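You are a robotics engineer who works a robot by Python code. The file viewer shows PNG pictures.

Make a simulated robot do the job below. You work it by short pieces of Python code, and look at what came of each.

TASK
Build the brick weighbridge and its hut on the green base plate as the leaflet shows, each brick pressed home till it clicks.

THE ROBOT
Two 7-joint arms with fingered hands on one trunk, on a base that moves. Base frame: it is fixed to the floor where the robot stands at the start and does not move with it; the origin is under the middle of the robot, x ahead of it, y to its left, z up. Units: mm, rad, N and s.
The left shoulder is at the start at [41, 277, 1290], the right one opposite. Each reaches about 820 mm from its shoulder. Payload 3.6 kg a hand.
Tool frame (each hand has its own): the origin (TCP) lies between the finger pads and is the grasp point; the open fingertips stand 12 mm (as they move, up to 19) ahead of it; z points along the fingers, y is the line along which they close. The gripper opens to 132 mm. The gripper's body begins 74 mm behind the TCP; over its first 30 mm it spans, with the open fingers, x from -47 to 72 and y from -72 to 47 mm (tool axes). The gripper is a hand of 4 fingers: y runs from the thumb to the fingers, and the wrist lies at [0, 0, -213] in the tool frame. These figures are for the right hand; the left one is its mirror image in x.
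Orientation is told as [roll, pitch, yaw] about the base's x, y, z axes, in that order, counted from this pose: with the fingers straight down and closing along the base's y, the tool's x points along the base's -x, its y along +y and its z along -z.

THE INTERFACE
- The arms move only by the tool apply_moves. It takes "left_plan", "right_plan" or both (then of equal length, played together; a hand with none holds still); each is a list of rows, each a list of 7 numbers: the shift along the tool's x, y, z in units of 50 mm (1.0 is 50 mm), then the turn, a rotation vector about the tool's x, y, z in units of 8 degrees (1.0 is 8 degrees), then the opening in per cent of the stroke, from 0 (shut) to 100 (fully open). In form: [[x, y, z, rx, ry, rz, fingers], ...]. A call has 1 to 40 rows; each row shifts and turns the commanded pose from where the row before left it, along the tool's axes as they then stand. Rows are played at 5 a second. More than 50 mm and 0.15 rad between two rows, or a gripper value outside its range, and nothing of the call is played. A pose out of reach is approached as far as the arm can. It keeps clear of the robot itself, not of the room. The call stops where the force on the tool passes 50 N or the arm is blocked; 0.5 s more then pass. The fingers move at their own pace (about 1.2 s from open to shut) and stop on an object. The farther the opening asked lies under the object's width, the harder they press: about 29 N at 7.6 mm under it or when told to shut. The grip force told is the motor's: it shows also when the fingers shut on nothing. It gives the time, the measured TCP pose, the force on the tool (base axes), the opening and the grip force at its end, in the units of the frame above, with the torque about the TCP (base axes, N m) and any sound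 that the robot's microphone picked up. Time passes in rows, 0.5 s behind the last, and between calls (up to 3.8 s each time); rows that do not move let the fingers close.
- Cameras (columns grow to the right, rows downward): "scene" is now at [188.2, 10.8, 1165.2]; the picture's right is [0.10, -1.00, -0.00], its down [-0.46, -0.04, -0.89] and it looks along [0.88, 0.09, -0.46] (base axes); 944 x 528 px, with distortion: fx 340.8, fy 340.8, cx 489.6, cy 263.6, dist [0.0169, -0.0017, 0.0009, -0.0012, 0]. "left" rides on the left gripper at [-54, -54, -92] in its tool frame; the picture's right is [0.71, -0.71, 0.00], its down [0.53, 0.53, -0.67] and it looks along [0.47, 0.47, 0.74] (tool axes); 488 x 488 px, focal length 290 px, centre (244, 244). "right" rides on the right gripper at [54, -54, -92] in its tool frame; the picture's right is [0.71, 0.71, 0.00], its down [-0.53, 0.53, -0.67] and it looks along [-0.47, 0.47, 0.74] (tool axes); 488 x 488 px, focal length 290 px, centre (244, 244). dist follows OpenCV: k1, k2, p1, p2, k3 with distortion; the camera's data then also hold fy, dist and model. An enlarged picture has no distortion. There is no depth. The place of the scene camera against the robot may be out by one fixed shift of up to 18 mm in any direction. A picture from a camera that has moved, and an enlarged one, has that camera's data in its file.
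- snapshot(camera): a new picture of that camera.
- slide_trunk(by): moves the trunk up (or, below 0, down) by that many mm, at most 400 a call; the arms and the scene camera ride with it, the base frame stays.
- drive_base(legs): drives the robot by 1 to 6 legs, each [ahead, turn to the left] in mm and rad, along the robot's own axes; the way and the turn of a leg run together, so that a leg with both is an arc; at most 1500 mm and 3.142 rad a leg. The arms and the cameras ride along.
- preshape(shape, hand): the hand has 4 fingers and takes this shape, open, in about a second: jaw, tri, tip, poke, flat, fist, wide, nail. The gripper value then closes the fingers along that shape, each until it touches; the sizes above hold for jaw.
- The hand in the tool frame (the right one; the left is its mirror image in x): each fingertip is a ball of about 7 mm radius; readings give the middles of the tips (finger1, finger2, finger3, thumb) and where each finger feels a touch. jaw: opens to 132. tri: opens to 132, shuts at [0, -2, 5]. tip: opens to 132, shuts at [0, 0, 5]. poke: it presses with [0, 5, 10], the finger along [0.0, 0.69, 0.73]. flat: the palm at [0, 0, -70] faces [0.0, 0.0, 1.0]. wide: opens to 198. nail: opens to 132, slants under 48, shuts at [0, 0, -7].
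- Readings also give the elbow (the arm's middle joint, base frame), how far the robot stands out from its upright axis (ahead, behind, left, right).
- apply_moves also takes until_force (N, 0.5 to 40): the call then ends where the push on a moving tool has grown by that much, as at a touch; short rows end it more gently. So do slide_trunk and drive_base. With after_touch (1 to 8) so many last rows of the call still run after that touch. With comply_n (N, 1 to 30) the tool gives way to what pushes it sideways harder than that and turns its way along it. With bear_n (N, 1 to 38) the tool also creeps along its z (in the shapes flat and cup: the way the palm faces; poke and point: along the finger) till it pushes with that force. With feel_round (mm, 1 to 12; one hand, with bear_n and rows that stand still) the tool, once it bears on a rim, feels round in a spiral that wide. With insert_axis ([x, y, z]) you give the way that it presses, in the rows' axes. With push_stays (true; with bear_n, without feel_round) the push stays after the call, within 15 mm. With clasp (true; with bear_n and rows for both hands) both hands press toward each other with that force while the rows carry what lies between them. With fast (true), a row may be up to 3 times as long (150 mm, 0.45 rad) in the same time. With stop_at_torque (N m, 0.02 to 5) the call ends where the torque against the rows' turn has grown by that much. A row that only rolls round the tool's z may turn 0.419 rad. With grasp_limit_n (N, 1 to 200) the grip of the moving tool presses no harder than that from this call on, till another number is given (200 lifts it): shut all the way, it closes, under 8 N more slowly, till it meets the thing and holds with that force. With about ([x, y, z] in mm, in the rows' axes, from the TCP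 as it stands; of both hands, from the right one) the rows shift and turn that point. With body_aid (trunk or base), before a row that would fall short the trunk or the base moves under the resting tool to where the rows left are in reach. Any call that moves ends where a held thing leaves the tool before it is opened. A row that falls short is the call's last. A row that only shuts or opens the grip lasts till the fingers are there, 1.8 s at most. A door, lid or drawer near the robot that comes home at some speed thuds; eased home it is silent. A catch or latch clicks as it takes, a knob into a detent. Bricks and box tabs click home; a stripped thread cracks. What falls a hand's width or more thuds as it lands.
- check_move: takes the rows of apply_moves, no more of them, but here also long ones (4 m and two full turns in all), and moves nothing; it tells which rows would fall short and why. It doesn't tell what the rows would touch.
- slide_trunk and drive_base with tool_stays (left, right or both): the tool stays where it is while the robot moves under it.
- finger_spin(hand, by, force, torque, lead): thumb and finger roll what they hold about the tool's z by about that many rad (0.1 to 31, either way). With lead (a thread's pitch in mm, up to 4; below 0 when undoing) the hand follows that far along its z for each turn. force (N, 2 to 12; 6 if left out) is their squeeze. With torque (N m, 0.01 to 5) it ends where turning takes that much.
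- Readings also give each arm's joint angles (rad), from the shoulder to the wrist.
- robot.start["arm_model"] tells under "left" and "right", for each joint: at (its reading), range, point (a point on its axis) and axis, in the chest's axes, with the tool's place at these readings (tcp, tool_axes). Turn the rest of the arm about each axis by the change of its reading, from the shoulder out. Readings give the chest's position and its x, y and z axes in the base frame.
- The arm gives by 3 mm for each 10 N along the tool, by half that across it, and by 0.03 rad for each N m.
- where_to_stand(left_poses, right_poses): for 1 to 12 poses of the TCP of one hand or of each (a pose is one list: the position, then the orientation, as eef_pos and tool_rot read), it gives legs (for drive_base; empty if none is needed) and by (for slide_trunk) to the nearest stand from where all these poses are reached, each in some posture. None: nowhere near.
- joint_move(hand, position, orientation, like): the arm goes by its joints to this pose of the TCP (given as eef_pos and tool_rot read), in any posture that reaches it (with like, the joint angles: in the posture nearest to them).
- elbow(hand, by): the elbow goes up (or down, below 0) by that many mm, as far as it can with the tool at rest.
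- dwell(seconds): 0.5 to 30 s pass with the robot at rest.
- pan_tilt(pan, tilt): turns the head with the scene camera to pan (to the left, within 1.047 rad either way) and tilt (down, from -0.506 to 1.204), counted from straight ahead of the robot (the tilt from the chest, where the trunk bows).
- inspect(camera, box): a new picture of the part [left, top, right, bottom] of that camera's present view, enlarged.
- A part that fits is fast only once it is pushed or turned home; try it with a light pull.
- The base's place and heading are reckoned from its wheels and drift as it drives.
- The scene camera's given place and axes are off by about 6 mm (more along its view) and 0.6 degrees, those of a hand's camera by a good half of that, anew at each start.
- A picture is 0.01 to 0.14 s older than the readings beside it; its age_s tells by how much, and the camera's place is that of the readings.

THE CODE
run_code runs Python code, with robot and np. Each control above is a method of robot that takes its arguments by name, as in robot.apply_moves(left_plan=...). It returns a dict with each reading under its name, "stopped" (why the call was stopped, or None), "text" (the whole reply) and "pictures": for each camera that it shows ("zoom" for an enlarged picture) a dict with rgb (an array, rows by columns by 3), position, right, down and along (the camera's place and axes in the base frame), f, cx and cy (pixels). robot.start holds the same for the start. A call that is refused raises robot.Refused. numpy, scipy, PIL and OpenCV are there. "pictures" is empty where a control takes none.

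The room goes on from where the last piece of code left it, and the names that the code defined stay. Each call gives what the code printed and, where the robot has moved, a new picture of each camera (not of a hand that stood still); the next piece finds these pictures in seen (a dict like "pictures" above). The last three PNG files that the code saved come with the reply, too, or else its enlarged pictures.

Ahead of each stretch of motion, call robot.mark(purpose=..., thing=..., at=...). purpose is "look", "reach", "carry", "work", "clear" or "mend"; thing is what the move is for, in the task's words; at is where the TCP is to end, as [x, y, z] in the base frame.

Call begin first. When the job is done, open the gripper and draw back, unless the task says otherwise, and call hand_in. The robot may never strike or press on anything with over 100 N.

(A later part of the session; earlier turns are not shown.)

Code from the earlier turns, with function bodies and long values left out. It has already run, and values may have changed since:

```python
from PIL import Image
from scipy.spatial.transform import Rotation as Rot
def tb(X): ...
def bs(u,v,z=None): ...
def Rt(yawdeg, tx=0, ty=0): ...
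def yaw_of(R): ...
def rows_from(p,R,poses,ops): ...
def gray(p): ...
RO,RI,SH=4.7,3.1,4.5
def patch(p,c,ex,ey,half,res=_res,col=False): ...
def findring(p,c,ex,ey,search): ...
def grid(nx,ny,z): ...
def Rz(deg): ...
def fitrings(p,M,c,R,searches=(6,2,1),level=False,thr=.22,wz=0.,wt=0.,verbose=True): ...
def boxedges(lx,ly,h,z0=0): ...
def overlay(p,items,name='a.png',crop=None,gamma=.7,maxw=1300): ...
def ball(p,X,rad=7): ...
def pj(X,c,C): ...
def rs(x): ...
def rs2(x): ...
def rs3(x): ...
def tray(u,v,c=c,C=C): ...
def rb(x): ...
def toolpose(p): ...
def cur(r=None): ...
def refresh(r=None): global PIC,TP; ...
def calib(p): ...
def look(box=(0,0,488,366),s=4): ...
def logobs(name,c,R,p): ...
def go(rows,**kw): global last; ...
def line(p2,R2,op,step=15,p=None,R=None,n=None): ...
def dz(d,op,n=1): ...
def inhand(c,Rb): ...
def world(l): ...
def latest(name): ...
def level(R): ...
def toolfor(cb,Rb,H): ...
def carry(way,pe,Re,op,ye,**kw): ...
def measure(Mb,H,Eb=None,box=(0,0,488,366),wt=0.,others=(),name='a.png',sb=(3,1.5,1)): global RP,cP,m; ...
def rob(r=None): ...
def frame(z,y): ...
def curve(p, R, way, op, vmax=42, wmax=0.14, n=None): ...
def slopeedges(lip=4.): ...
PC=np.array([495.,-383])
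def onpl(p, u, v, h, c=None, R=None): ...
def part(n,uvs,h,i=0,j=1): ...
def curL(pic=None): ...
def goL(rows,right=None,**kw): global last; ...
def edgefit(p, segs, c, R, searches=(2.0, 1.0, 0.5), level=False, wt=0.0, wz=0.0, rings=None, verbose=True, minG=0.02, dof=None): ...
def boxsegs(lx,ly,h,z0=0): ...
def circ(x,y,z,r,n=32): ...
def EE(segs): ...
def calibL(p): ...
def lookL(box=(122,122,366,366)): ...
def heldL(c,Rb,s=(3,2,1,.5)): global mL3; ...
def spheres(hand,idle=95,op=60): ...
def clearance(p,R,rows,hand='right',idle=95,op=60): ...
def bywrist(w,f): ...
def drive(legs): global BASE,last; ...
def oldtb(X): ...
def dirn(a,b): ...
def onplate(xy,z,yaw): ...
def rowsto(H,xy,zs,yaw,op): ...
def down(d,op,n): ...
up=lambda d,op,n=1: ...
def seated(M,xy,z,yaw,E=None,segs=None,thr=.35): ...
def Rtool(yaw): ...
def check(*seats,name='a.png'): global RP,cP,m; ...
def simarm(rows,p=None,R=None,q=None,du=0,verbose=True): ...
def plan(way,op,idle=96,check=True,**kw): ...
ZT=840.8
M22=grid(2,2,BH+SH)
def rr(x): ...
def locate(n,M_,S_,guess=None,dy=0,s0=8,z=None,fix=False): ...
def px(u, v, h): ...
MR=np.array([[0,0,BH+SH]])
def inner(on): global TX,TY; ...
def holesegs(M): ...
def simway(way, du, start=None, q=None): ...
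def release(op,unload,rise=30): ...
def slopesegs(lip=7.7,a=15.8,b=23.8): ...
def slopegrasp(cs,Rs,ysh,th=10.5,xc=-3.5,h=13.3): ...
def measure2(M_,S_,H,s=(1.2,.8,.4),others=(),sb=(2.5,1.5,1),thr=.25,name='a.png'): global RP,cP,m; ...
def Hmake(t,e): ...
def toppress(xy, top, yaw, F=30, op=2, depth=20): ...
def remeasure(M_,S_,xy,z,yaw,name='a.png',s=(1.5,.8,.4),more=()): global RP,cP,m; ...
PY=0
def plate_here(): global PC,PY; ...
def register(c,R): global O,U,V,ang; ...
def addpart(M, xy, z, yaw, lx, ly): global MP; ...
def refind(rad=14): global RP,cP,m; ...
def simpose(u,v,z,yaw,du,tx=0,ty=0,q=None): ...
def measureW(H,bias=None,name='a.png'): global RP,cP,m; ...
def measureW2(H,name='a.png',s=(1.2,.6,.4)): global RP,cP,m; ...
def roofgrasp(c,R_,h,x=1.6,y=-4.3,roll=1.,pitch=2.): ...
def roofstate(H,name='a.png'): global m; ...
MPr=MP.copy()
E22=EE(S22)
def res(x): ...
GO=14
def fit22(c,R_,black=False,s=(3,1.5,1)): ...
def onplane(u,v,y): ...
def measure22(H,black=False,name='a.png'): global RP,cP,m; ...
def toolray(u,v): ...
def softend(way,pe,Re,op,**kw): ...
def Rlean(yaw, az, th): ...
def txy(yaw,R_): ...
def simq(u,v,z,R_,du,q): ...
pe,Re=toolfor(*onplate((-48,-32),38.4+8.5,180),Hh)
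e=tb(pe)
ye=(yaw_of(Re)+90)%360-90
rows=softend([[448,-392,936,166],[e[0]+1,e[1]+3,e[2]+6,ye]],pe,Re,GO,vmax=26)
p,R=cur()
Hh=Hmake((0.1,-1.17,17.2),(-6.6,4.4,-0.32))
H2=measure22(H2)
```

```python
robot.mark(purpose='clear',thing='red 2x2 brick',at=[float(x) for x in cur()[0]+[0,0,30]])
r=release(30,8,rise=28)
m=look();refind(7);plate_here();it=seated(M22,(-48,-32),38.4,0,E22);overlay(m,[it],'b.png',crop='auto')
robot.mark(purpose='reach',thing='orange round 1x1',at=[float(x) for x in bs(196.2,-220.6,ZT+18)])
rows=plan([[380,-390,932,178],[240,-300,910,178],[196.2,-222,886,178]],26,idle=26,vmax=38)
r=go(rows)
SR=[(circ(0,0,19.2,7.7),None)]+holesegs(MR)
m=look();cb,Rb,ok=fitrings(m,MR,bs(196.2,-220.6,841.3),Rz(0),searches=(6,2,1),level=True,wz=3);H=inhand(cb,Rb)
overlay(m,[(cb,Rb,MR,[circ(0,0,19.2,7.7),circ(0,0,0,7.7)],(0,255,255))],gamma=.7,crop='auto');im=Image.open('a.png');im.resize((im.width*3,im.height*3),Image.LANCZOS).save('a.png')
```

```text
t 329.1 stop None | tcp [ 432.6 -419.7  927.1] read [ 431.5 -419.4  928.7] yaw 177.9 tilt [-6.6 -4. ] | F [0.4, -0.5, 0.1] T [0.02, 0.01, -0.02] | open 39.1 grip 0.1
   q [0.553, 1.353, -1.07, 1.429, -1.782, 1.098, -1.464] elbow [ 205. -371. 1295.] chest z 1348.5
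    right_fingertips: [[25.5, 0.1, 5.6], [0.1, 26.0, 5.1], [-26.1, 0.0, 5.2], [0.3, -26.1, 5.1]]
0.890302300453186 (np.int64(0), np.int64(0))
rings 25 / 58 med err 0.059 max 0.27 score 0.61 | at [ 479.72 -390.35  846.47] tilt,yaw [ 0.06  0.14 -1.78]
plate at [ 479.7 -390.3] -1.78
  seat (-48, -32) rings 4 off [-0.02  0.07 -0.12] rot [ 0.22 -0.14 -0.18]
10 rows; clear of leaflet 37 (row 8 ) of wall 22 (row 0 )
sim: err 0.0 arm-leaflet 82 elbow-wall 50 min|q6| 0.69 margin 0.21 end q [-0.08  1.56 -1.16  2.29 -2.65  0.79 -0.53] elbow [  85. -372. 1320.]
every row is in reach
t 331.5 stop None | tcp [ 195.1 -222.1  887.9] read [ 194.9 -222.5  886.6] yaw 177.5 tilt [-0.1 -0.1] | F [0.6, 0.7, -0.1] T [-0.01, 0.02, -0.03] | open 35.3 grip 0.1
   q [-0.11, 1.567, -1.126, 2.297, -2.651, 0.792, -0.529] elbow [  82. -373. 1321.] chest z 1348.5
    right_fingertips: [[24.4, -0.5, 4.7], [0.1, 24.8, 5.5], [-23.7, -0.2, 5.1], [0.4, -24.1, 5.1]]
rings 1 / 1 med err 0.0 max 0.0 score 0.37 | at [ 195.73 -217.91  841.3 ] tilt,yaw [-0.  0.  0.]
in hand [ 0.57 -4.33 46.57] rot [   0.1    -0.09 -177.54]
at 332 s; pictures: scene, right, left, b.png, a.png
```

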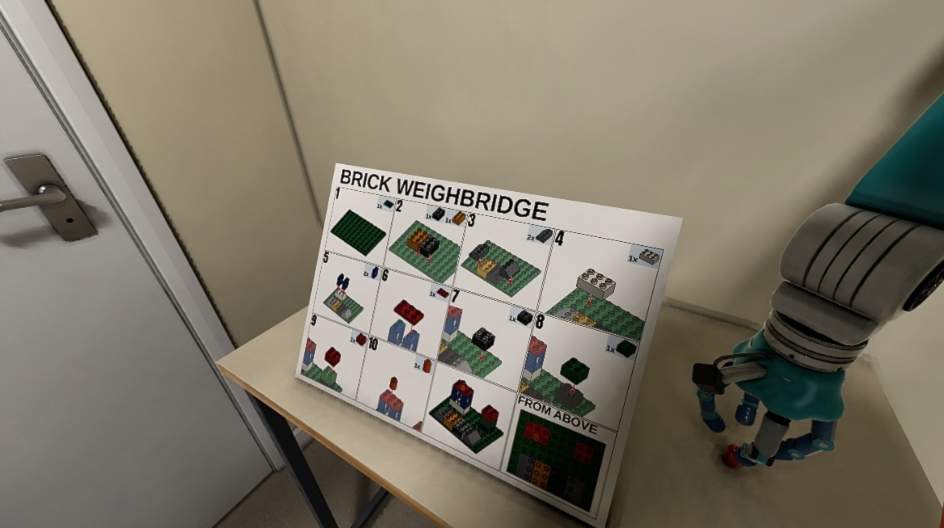

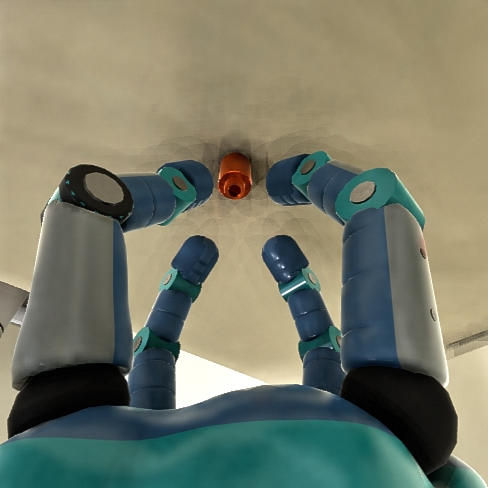

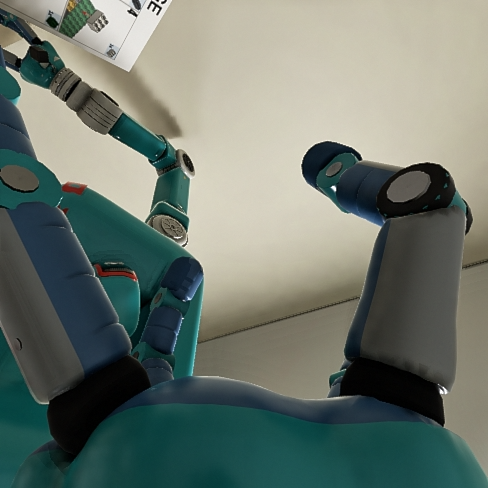

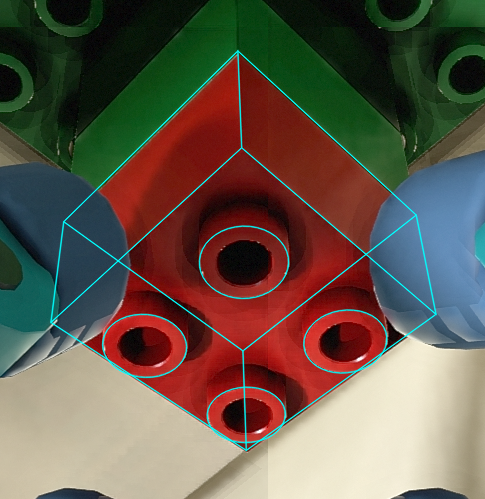

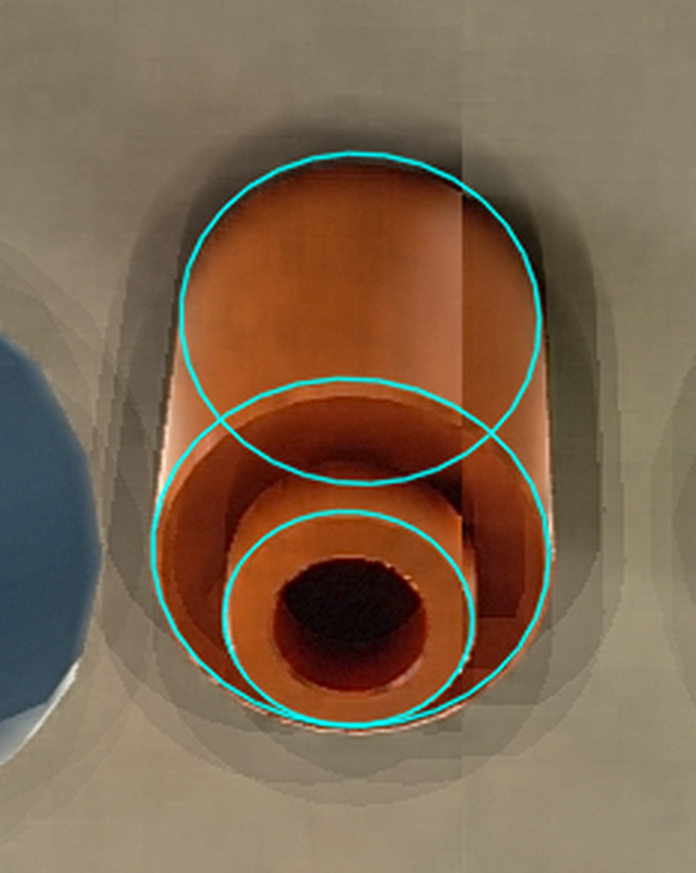

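```python
cw=cb.copy();Rg=Rt(178);pg=cw+[0,0,19.8]
p,R=cur();rows=rows_from(p,R,[(pg+[0,0,d],Rg) for d in (20,12,5,0)],[21]*4)
GO=3
r=go(rows+[[0,0,0,0,0,0,21]]+[[0,0,0,0,0,0,GO]]*2,grasp_limit_n=10)
m=look();p,R=cur()
cb,Rb,ok=fitrings(m,MR,cw,Rz(0),searches=(4,2,1),level=True,wz=3,thr=.15);H=inhand(cb,Rb)
overlay(m,[(cb,Rb,MR,[circ(0,0,19.2,7.7),circ(0,0,0,7.7)],(0,255,255))],gamma=.7,crop='auto');im=Image.open('a.png');im.resize((im.width*3,im.height*3),Image.LANCZOS).save('a.png')
```

```text
t 334.1 stop None | tcp [ 197.1 -218.3  858.7] read [ 196.1 -219.3  859.7] yaw 178.1 tilt [-0.1 -0.2] | F [0.6, 0.9, 0.5] T [0.03, 0.03, -0.01] | open 11.5 grip 10.0
   q [-0.106, 1.475, -1.14, 2.215, -2.674, 0.801, -0.557] elbow [  78. -367. 1290.] chest z 1348.5
    right_mean force: [0.07, 0.13, 0.41]
    right_fingertips: [[12.1, 0.5, 4.1], [-0.2, 13.4, 5.2], [-11.9, 0.3, 3.6], [0.3, -10.8, 5.3]]
    right_touch: [[8.2, 0.9, 5.0], [0.2, 9.3, 4.9], [-7.4, 0.7, 4.8], [0.1, -6.1, 5.1]]
rings 1 / 1 med err 0.0 max 0.0 score 0.41 | at [ 197.45 -219.26  841.3 ] tilt,yaw [-0.  0.  0.]
in hand [ 0.44  0.93 17.43] rot [   0.06   -0.18 -178.05]
at 334 s; pictures: scene, right, a.png
```

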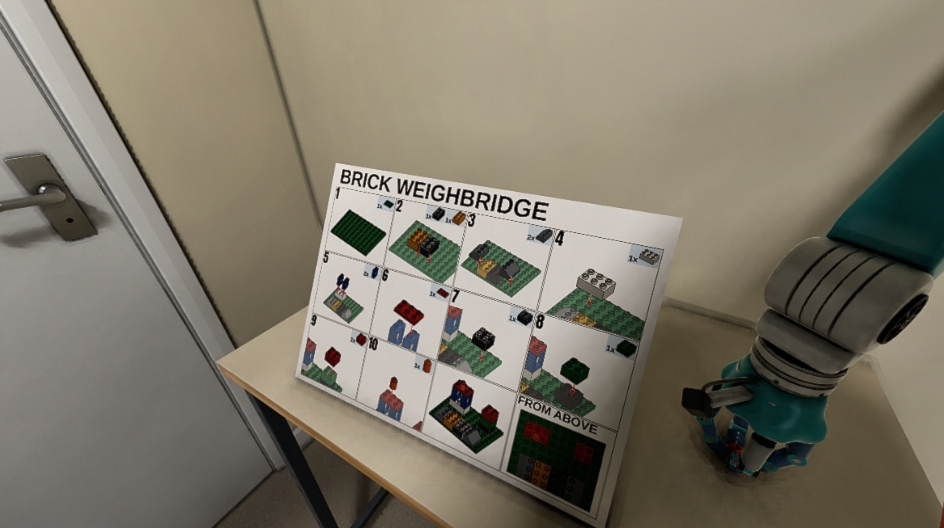

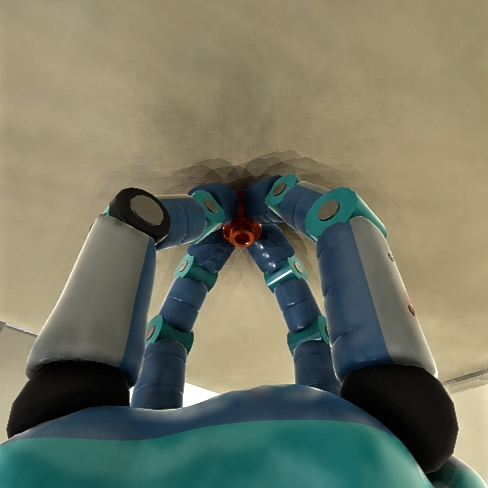

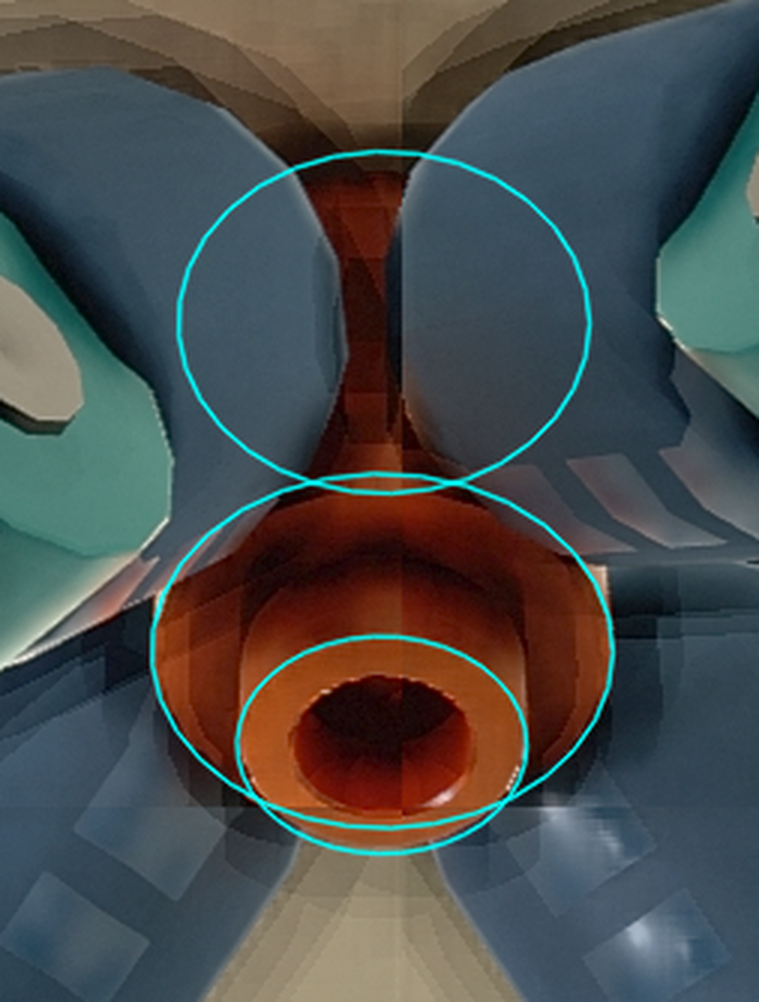

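```python
Hh=Hmake((0.15,1.25,17.9),(0,0,180));cP,RP=bs(*PC,847.3),Rz(PY)
pe,Re=toolfor(*onplate((40,-24),64+9,0),Hh);e=tb(pe);t=tb(cur()[0]);ye=(yaw_of(Re)+90)%360-90;print(e,ye)
robot.mark(purpose='carry',thing='orange round 1x1',at=[float(x) for x in toolfor(*onplate((40,-24),64,0),Hh)[0]])
rows=softend([[t[0]+2,t[1]-6,t[2]+18,178],[255,-305,915,178],[420,-385,948,178],[e[0]-8,e[1]+2,e[2]+5,ye]],pe,Re,GO,vmax=36)
p,R=cur();clearance(p,R,rows,'right',20,32);simarm(rows)
r=go(rows)
MP=MPr[~((np.abs(MPr[:,0]+48)<16)&(np.abs(MPr[:,1]+32)<16))];MP=MP[~((MP[:,2]>60)&(MP[:,0]==40))]
def measureR(H,name='a.png'):
    global m,cP,RP
    m=look();p,R=cur();cP,RP,ok=fitrings(m,MP,cP,RP,searches=(5,3,1.5,1),thr=.35)
    c=p+R@H[0];Rb=R@H[1];f=findring(m,c+Rb@MR[0],Rb[:,0],Rb[:,1],2);c2=f[0]-Rb@MR[0]
    print('ring score',round(f[1],2),'in hand',np.round(R.T@(c2-p),2),'| on plate: model',np.round(RP.T@(c-cP),2),'ring',np.round(RP.T@(c2-cP),2),'tilt',np.round(Rot.from_matrix(RP.T@Rb).as_euler('xyz',degrees=True),1))
    overlay(m,[(cP,RP,MP[ok],None,(255,0,255)),(c,Rb,MR,[circ(0,0,19.2,7.7),circ(0,0,0,7.7)],(0,255,255))],name)
measureR(Hh)
```

```text
[ 518.839 -414.329  938.2  ] 178.21529443906286
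clear of leaflet 34 (row 1 ) of wall 15 (row 14 )
sim: err 0.0 arm-leaflet 82 elbow-wall 50 min|q6| 0.66 margin 0.23 end q [ 0.72  1.16 -1.04  1.08 -1.65  1.16 -1.69] elbow [ 263. -346. 1268.]
t 337.6 stop None | tcp [ 520.5 -412.8  939.4] read [ 519.4 -413.6  940.1] yaw 178.5 tilt [0.  0.2] | F [0.1, 0.0, 0.9] T [-0.01, -0.04, 0.02] | open 10.9 grip 10.4
   q [0.714, 1.171, -1.04, 1.107, -1.642, 1.155, -1.684] elbow [ 260. -349. 1271.] chest z 1348.1
    right_fingertips: [[11.4, 0.0, 5.0], [0.1, 13.9, 4.6], [-11.9, 0.3, 3.6], [0.3, -10.8, 5.3]]
    right_touch: [[7.6, 0.6, 4.0], [-0.5, 9.8, 4.8], [-7.6, 1.2, 4.2], [-0.1, -5.7, 4.3]]
rings 34 / 62 med err 0.046 max 0.18 score 0.63 | at [ 480.04 -390.41  846.69] tilt,yaw [-0.04  0.1  -1.89]
ring score 0.52 in hand [ 0.11  1.37 17.9 ] | on plate: model [ 41.24 -22.39  74.82] ring [ 41.2  -22.51  74.82] tilt [ 0.1 -0.3  0.4]
at 338 s; pictures: scene, right, a.png
```

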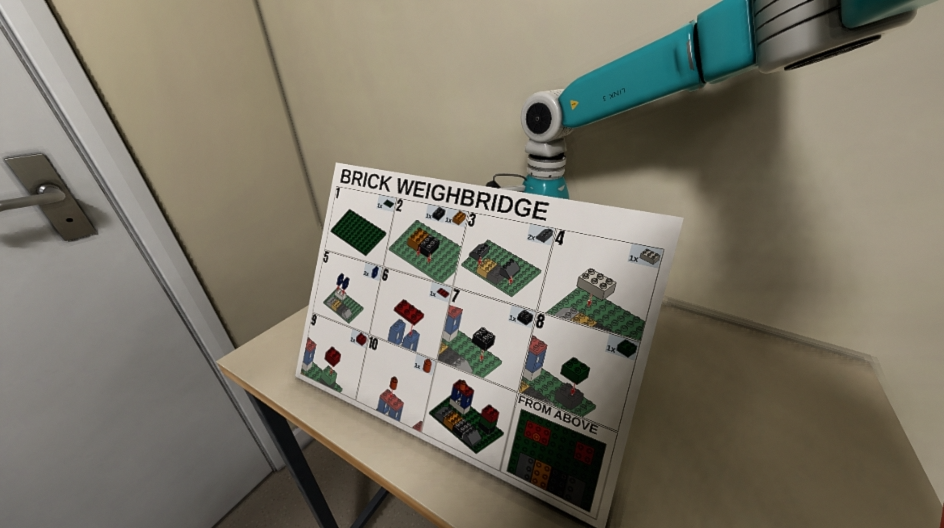

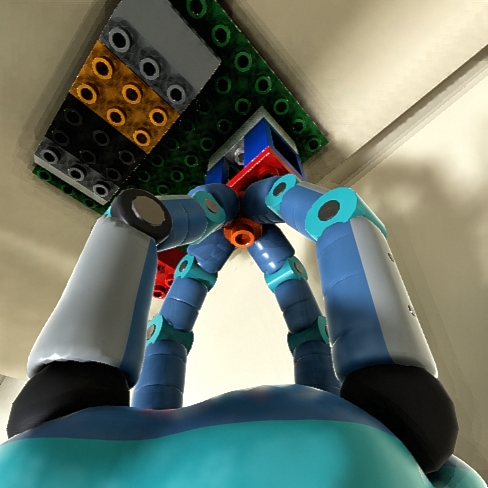

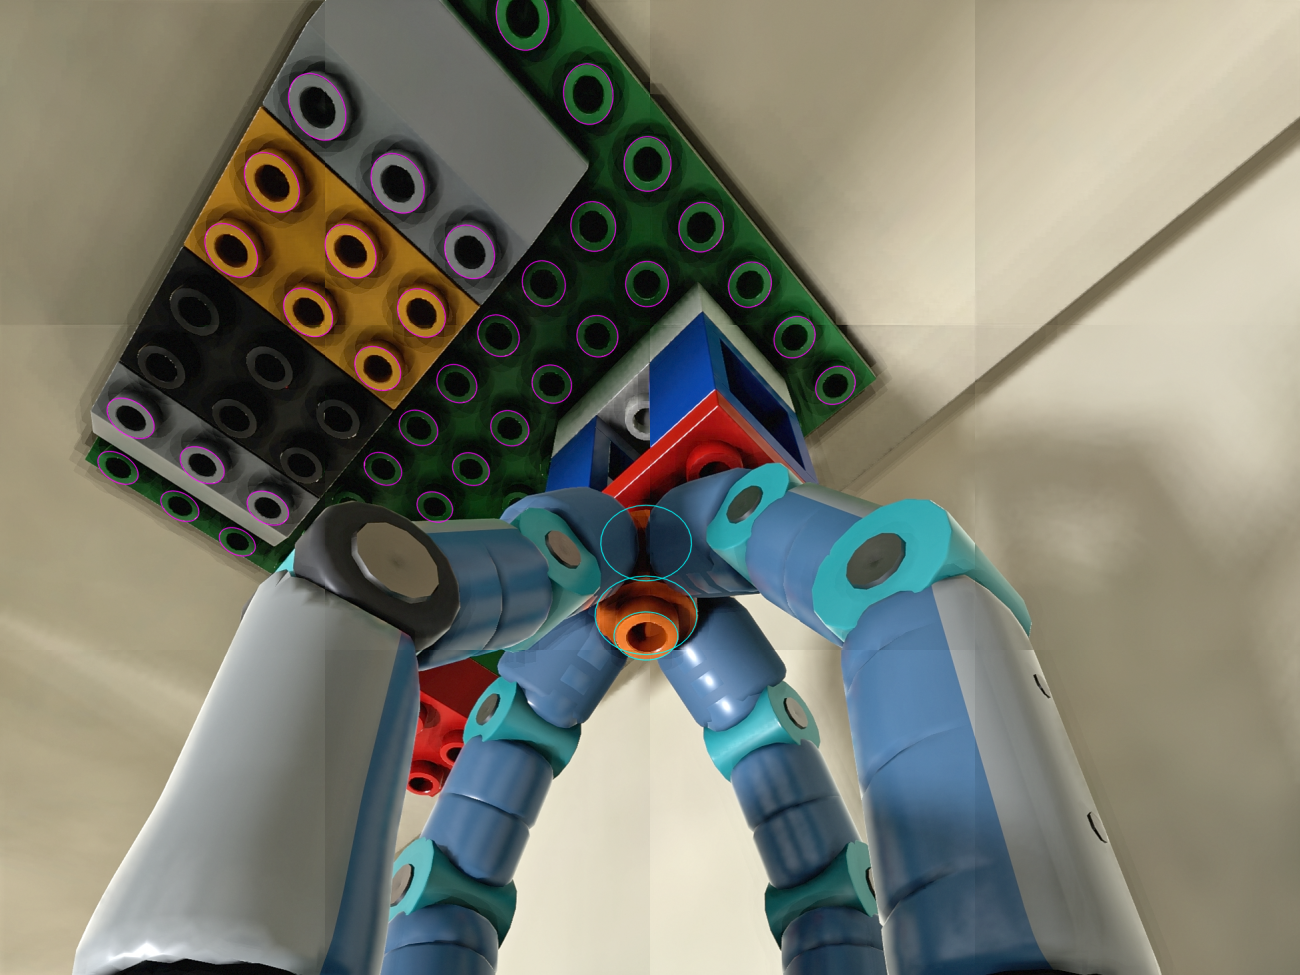

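```python
Hh=Hmake((0.11,1.37,17.9),(0,0,180))
r=go(rowsto(Hh,(40,-24),64+np.array([9,7.3,6.5]),0,GO))
measureR(Hh,'b.png')
z=calib(robot.inspect(camera='right',box=[202,175,282,255])['pictures']['zoom']);p,R=cur()
overlay(z,[(p+R@Hh[0],R@Hh[1],MR,[circ(0,0,19.2,7.7),circ(0,0,0,7.7),circ(0,0,23.7,RI)],(0,255,255))],gamma=.55);im=Image.open('a.png');im.resize((im.width*2,im.height*2),Image.LANCZOS).save('a.png')
Image.fromarray((255*(z['rgb']/255.)**.55).astype(np.uint8)).resize((976,976),Image.LANCZOS).save('c.png')
```

```text
t 338.7 stop None | tcp [ 516.3 -414.8  936.6] read [ 517.1 -414.5  934.9] yaw 178.1 tilt [ 0.2 -0.5] | F [0.2, 0.5, -0.5] T [-0.03, -0.01, 0.02] | open 10.8 grip 10.2
   q [0.716, 1.159, -1.044, 1.082, -1.641, 1.162, -1.689] elbow [ 261. -345. 1266.] chest z 1348.1
    right_fingertips: [[12.7, 0.5, 4.7], [0.1, 13.9, 4.6], [-11.9, -0.3, 5.2], [0.3, -10.8, 5.3]]
    right_touch: [[8.0, 0.8, 5.1], [0.6, 9.2, 5.3], [-7.9, 0.7, 4.8], [0.7, -6.2, 5.1]]
rings 33 / 62 med err 0.053 max 0.16 score 0.62 | at [ 478.04 -390.82  848.33] tilt,yaw [ 0.03  0.13 -1.84]
ring score 0.53 in hand [ 0.23  1.3  17.9 ] | on plate: model [ 38.81 -24.02  70.42] ring [ 38.92 -23.96  70.42] tilt [ 0.2  0.4 -0.1]
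at 339 s; pictures: scene, right, b.png, a.png, c.png
```

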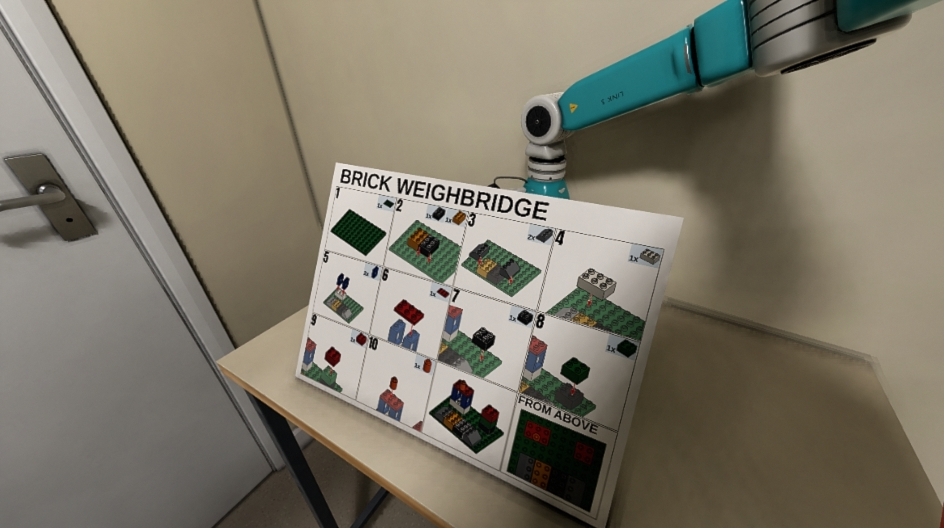

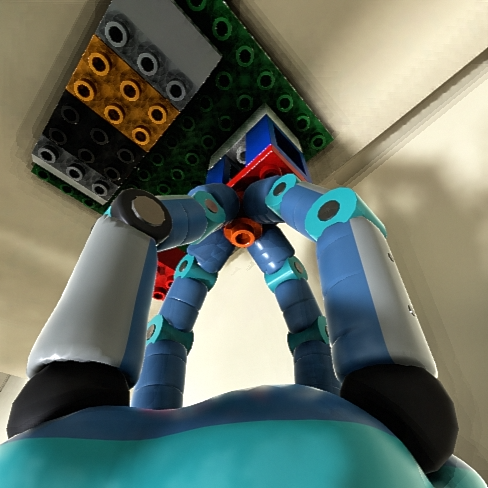

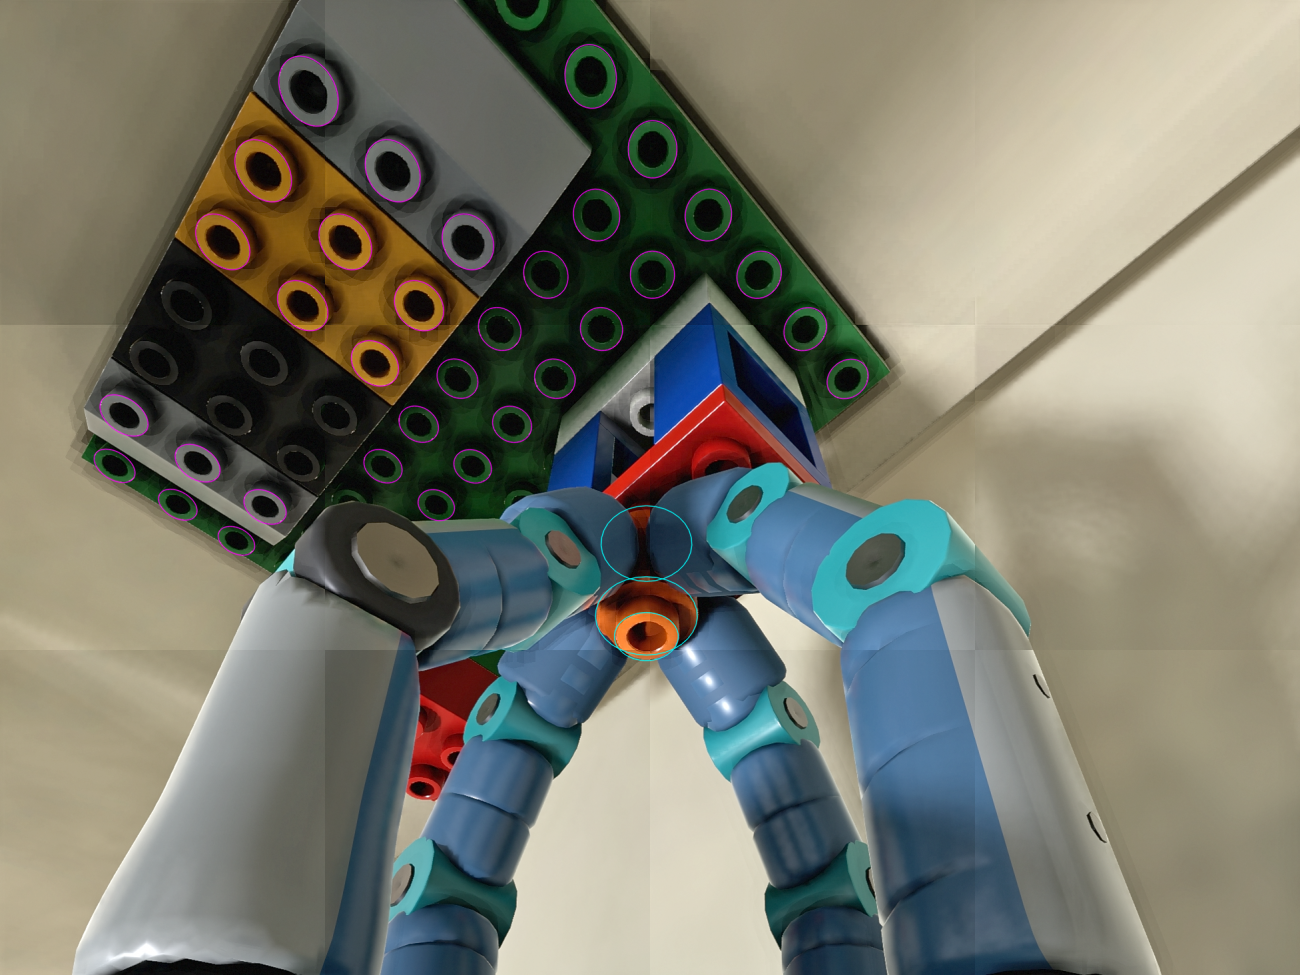

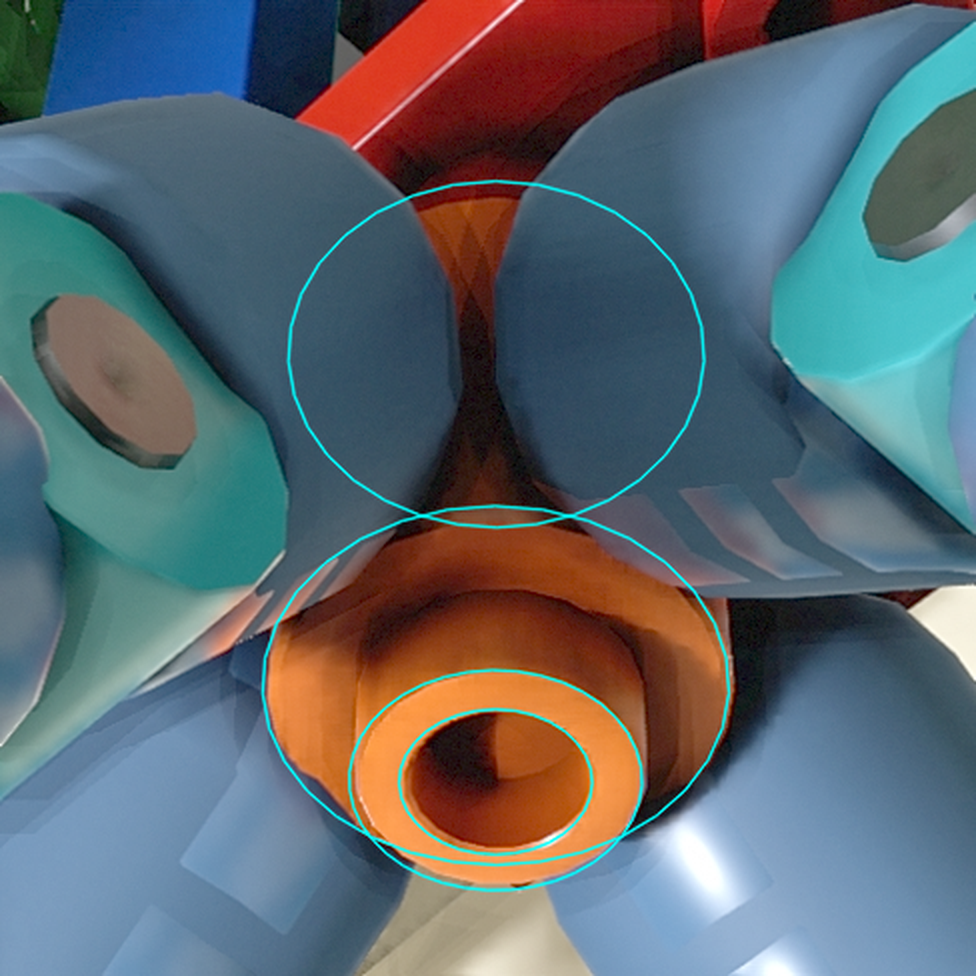

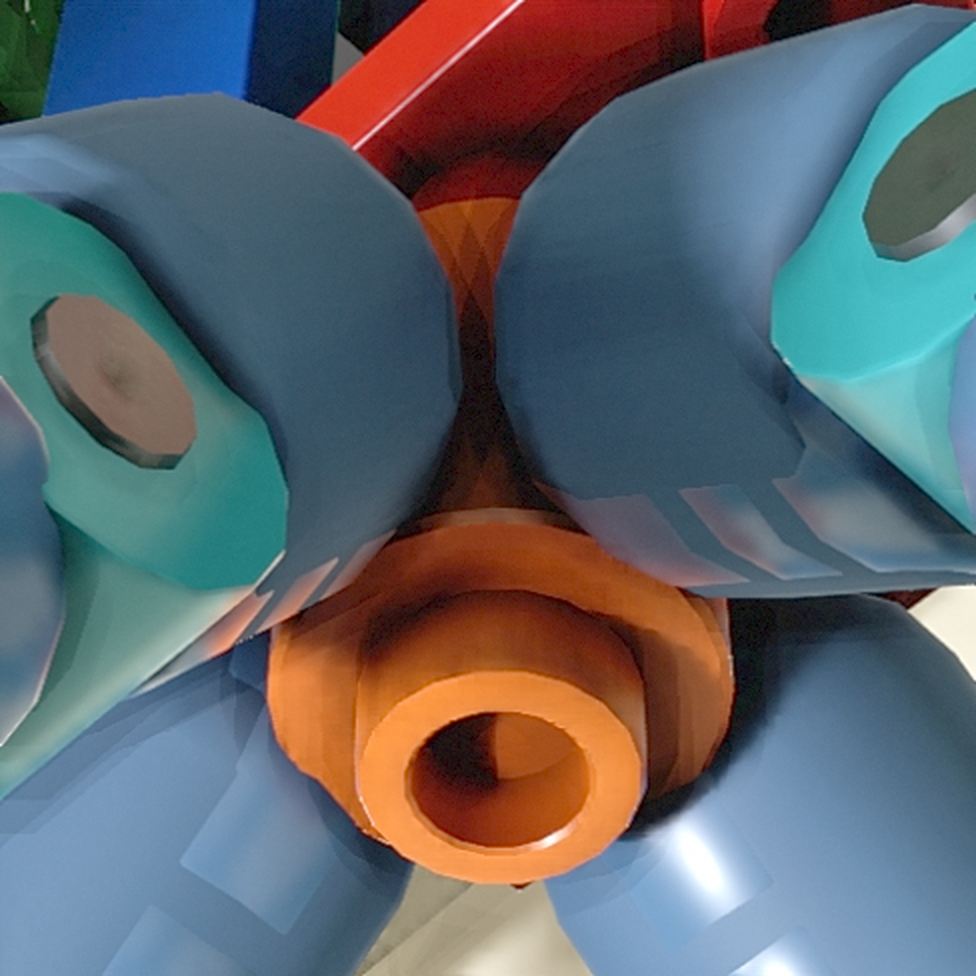

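```python
Hh=Hmake((0.2,1.33,17.9),(0,0,180))
r=go(rowsto(Hh,(39.7,-24),64+np.array([6.2,5.8,5.2,4.5,3.8,3.1,2.4,1.7,1,.3,-.4]),0,GO),until_force=2.5)
measureR(Hh,'b.png')
def zoomR(H):
    z=calib(robot.inspect(camera='right',box=[202,175,282,255])['pictures']['zoom']);p,R=cur();c0,R0_=onplate((40,-24),64,0)
    overlay(z,[(p+R@H[0],R@H[1],MR,[circ(0,0,19.2,7.7),circ(0,0,0,7.7)],(0,255,255)),(c0,R0_,MR,[circ(0,0,0,7.7)],(255,0,255))],gamma=.55);im=Image.open('a.png');im.resize((im.width*2,im.height*2),Image.LANCZOS).save('a.png')
zoomR(Hh)
```

```text
t 340.6 stop stopped in row 7 (right hand): the force on the tool changed by as much as was asked; the commanded pose now lies on the row's line, as far along as the tool got | tcp [ 519.5 -414.5  934.2] read [ 517.8 -414.2  932.8] yaw 178.0 tilt [0.1 0.2] | F [-0.8, 0.6, 2.5] T [-0.01, -0.02, -0.01] | open 10.8 grip 9.5
   q [0.71, 1.155, -1.044, 1.08, -1.644, 1.147, -1.689] elbow [ 260. -346. 1265.] chest z 1348.1
    right_fingertips: [[12.7, 0.5, 4.7], [0.1, 13.9, 4.6], [-12.2, 0.0, 3.9], [0.3, -10.8, 5.3]]
    right_touch: [[7.6, 0.7, 3.8], [0.5, 10.2, 4.9], [-8.2, 0.7, 4.5], [0.6, -6.8, 4.6]]
    stopped in row 7 (right hand): the force on the tool changed by as much as was asked; the commanded pose now lies on the row's line, as far along as the tool got
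rings 34 / 62 med err 0.038 max 0.19 score 0.62 | at [ 479.57 -390.99  848.45] tilt,yaw [ 0.01  0.03 -2.08]
ring score 0.54 in hand [ 0.25  1.54 17.9 ] | on plate: model [ 41.04 -23.34  67.88] ring [ 41.09 -23.55  67.88] tilt [ 0.1 -0.3  0.1]
at 341 s; pictures: scene, b.png, a.png
```

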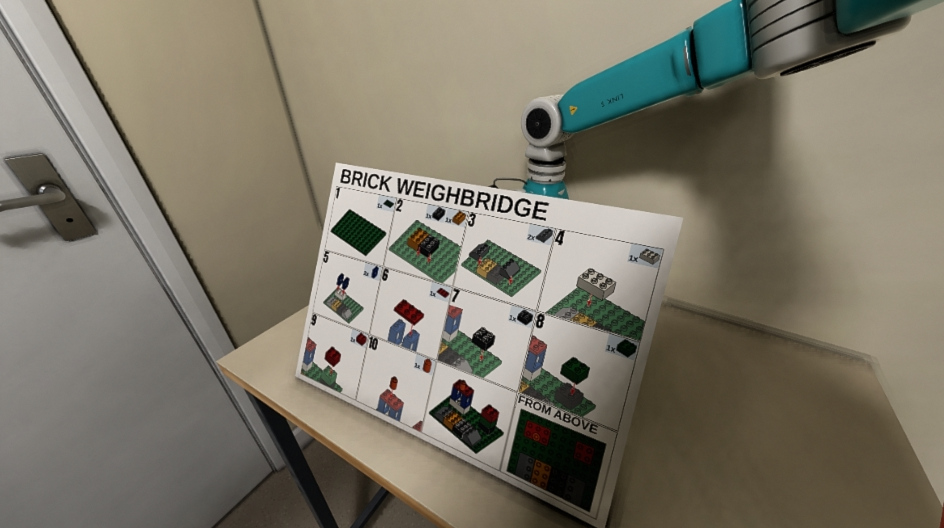

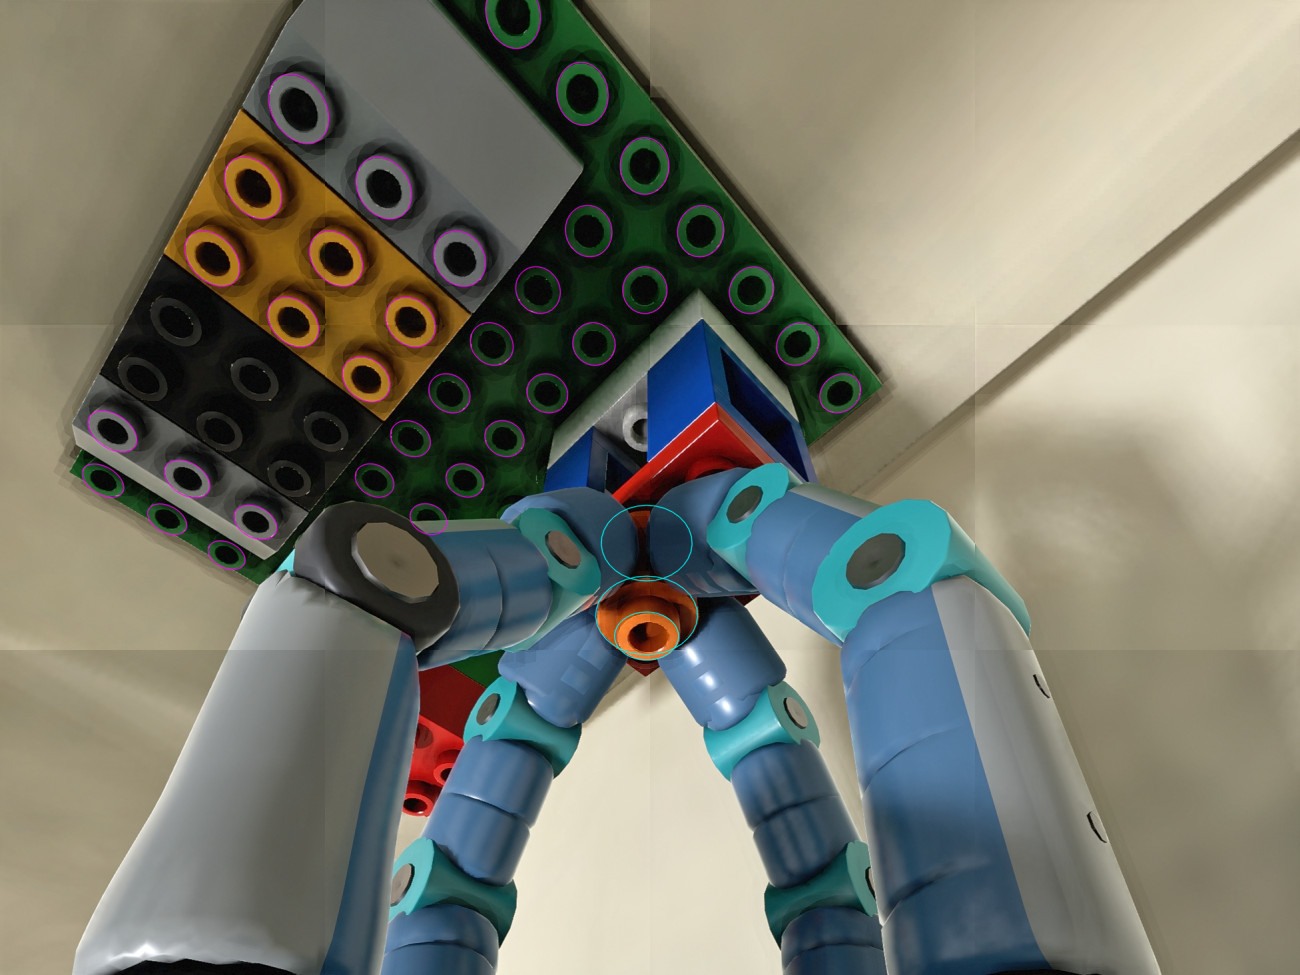

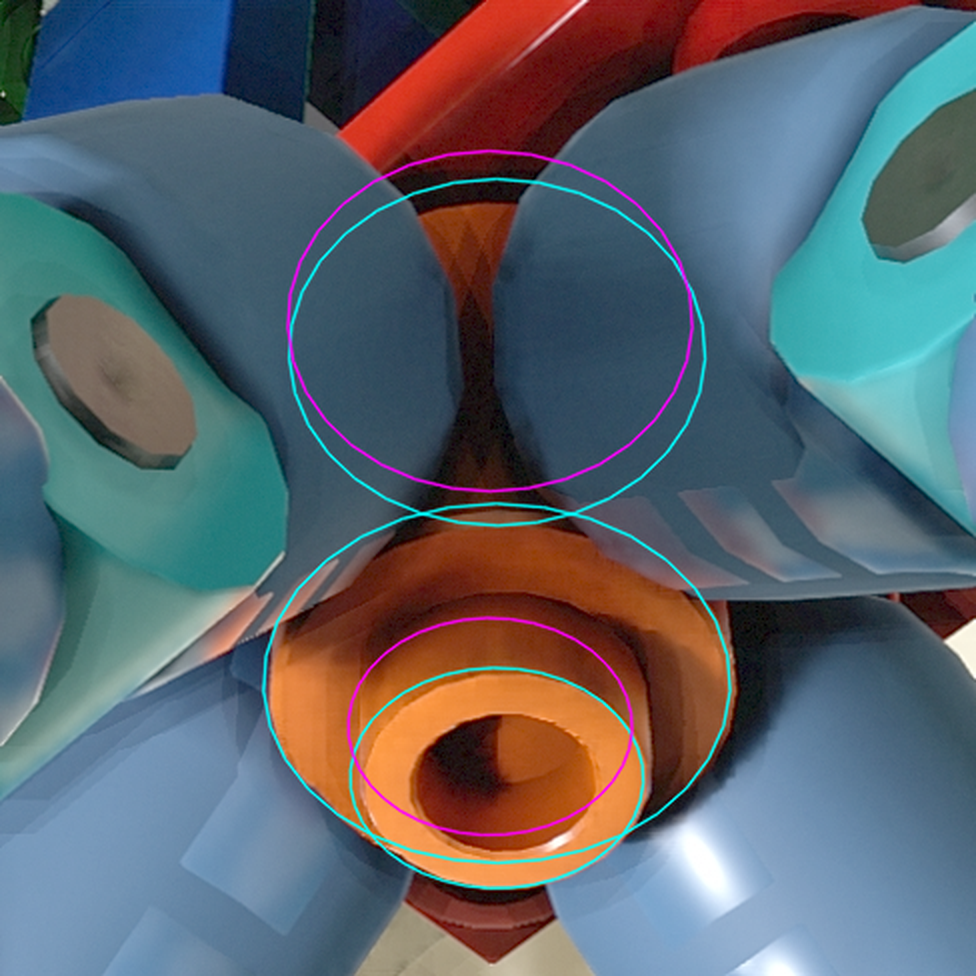

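```python
p,R=cur();d=R.T@RP@np.array([-.75,-.5,-.6])/3/50
r=go([list(d)+[0,0,0,GO]]*3)
measureR(Hh,'b.png');zoomR(Hh)
```

```text
t 341.7 stop None | tcp [ 517.7 -414.1  933.7] read [ 517.9 -415.7  931.9] yaw 178.0 tilt [0.1 0.3] | F [-0.6, 0.8, 2.5] T [0.0, 0.01, 0.0] | open 11.0 grip 10.0
   q [0.707, 1.159, -1.042, 1.084, -1.642, 1.143, -1.691] elbow [ 262. -349. 1269.] chest z 1348.1
    right_fingertips: [[11.9, -0.9, 4.0], [-0.1, 12.5, 5.7], [-12.2, 0.0, 3.9], [0.3, -10.8, 5.3]]
    right_touch: [[8.8, 0.2, 3.4], [0.5, 9.9, 5.5], [-8.1, 1.0, 4.3], [-0.2, -6.7, 5.2]]
rings 34 / 62 med err 0.044 max 0.28 score 0.62 | at [ 478.23 -390.53  848.06] tilt,yaw [-0.03  0.06 -2.25]
ring score 0.5 in hand [ 0.06  1.47 17.9 ] | on plate: model [ 40.54 -23.36  67.73] ring [ 40.4  -23.5   67.73] tilt [ 0.1 -0.3  0.2]
at 342 s; pictures: scene, b.png, a.png
```

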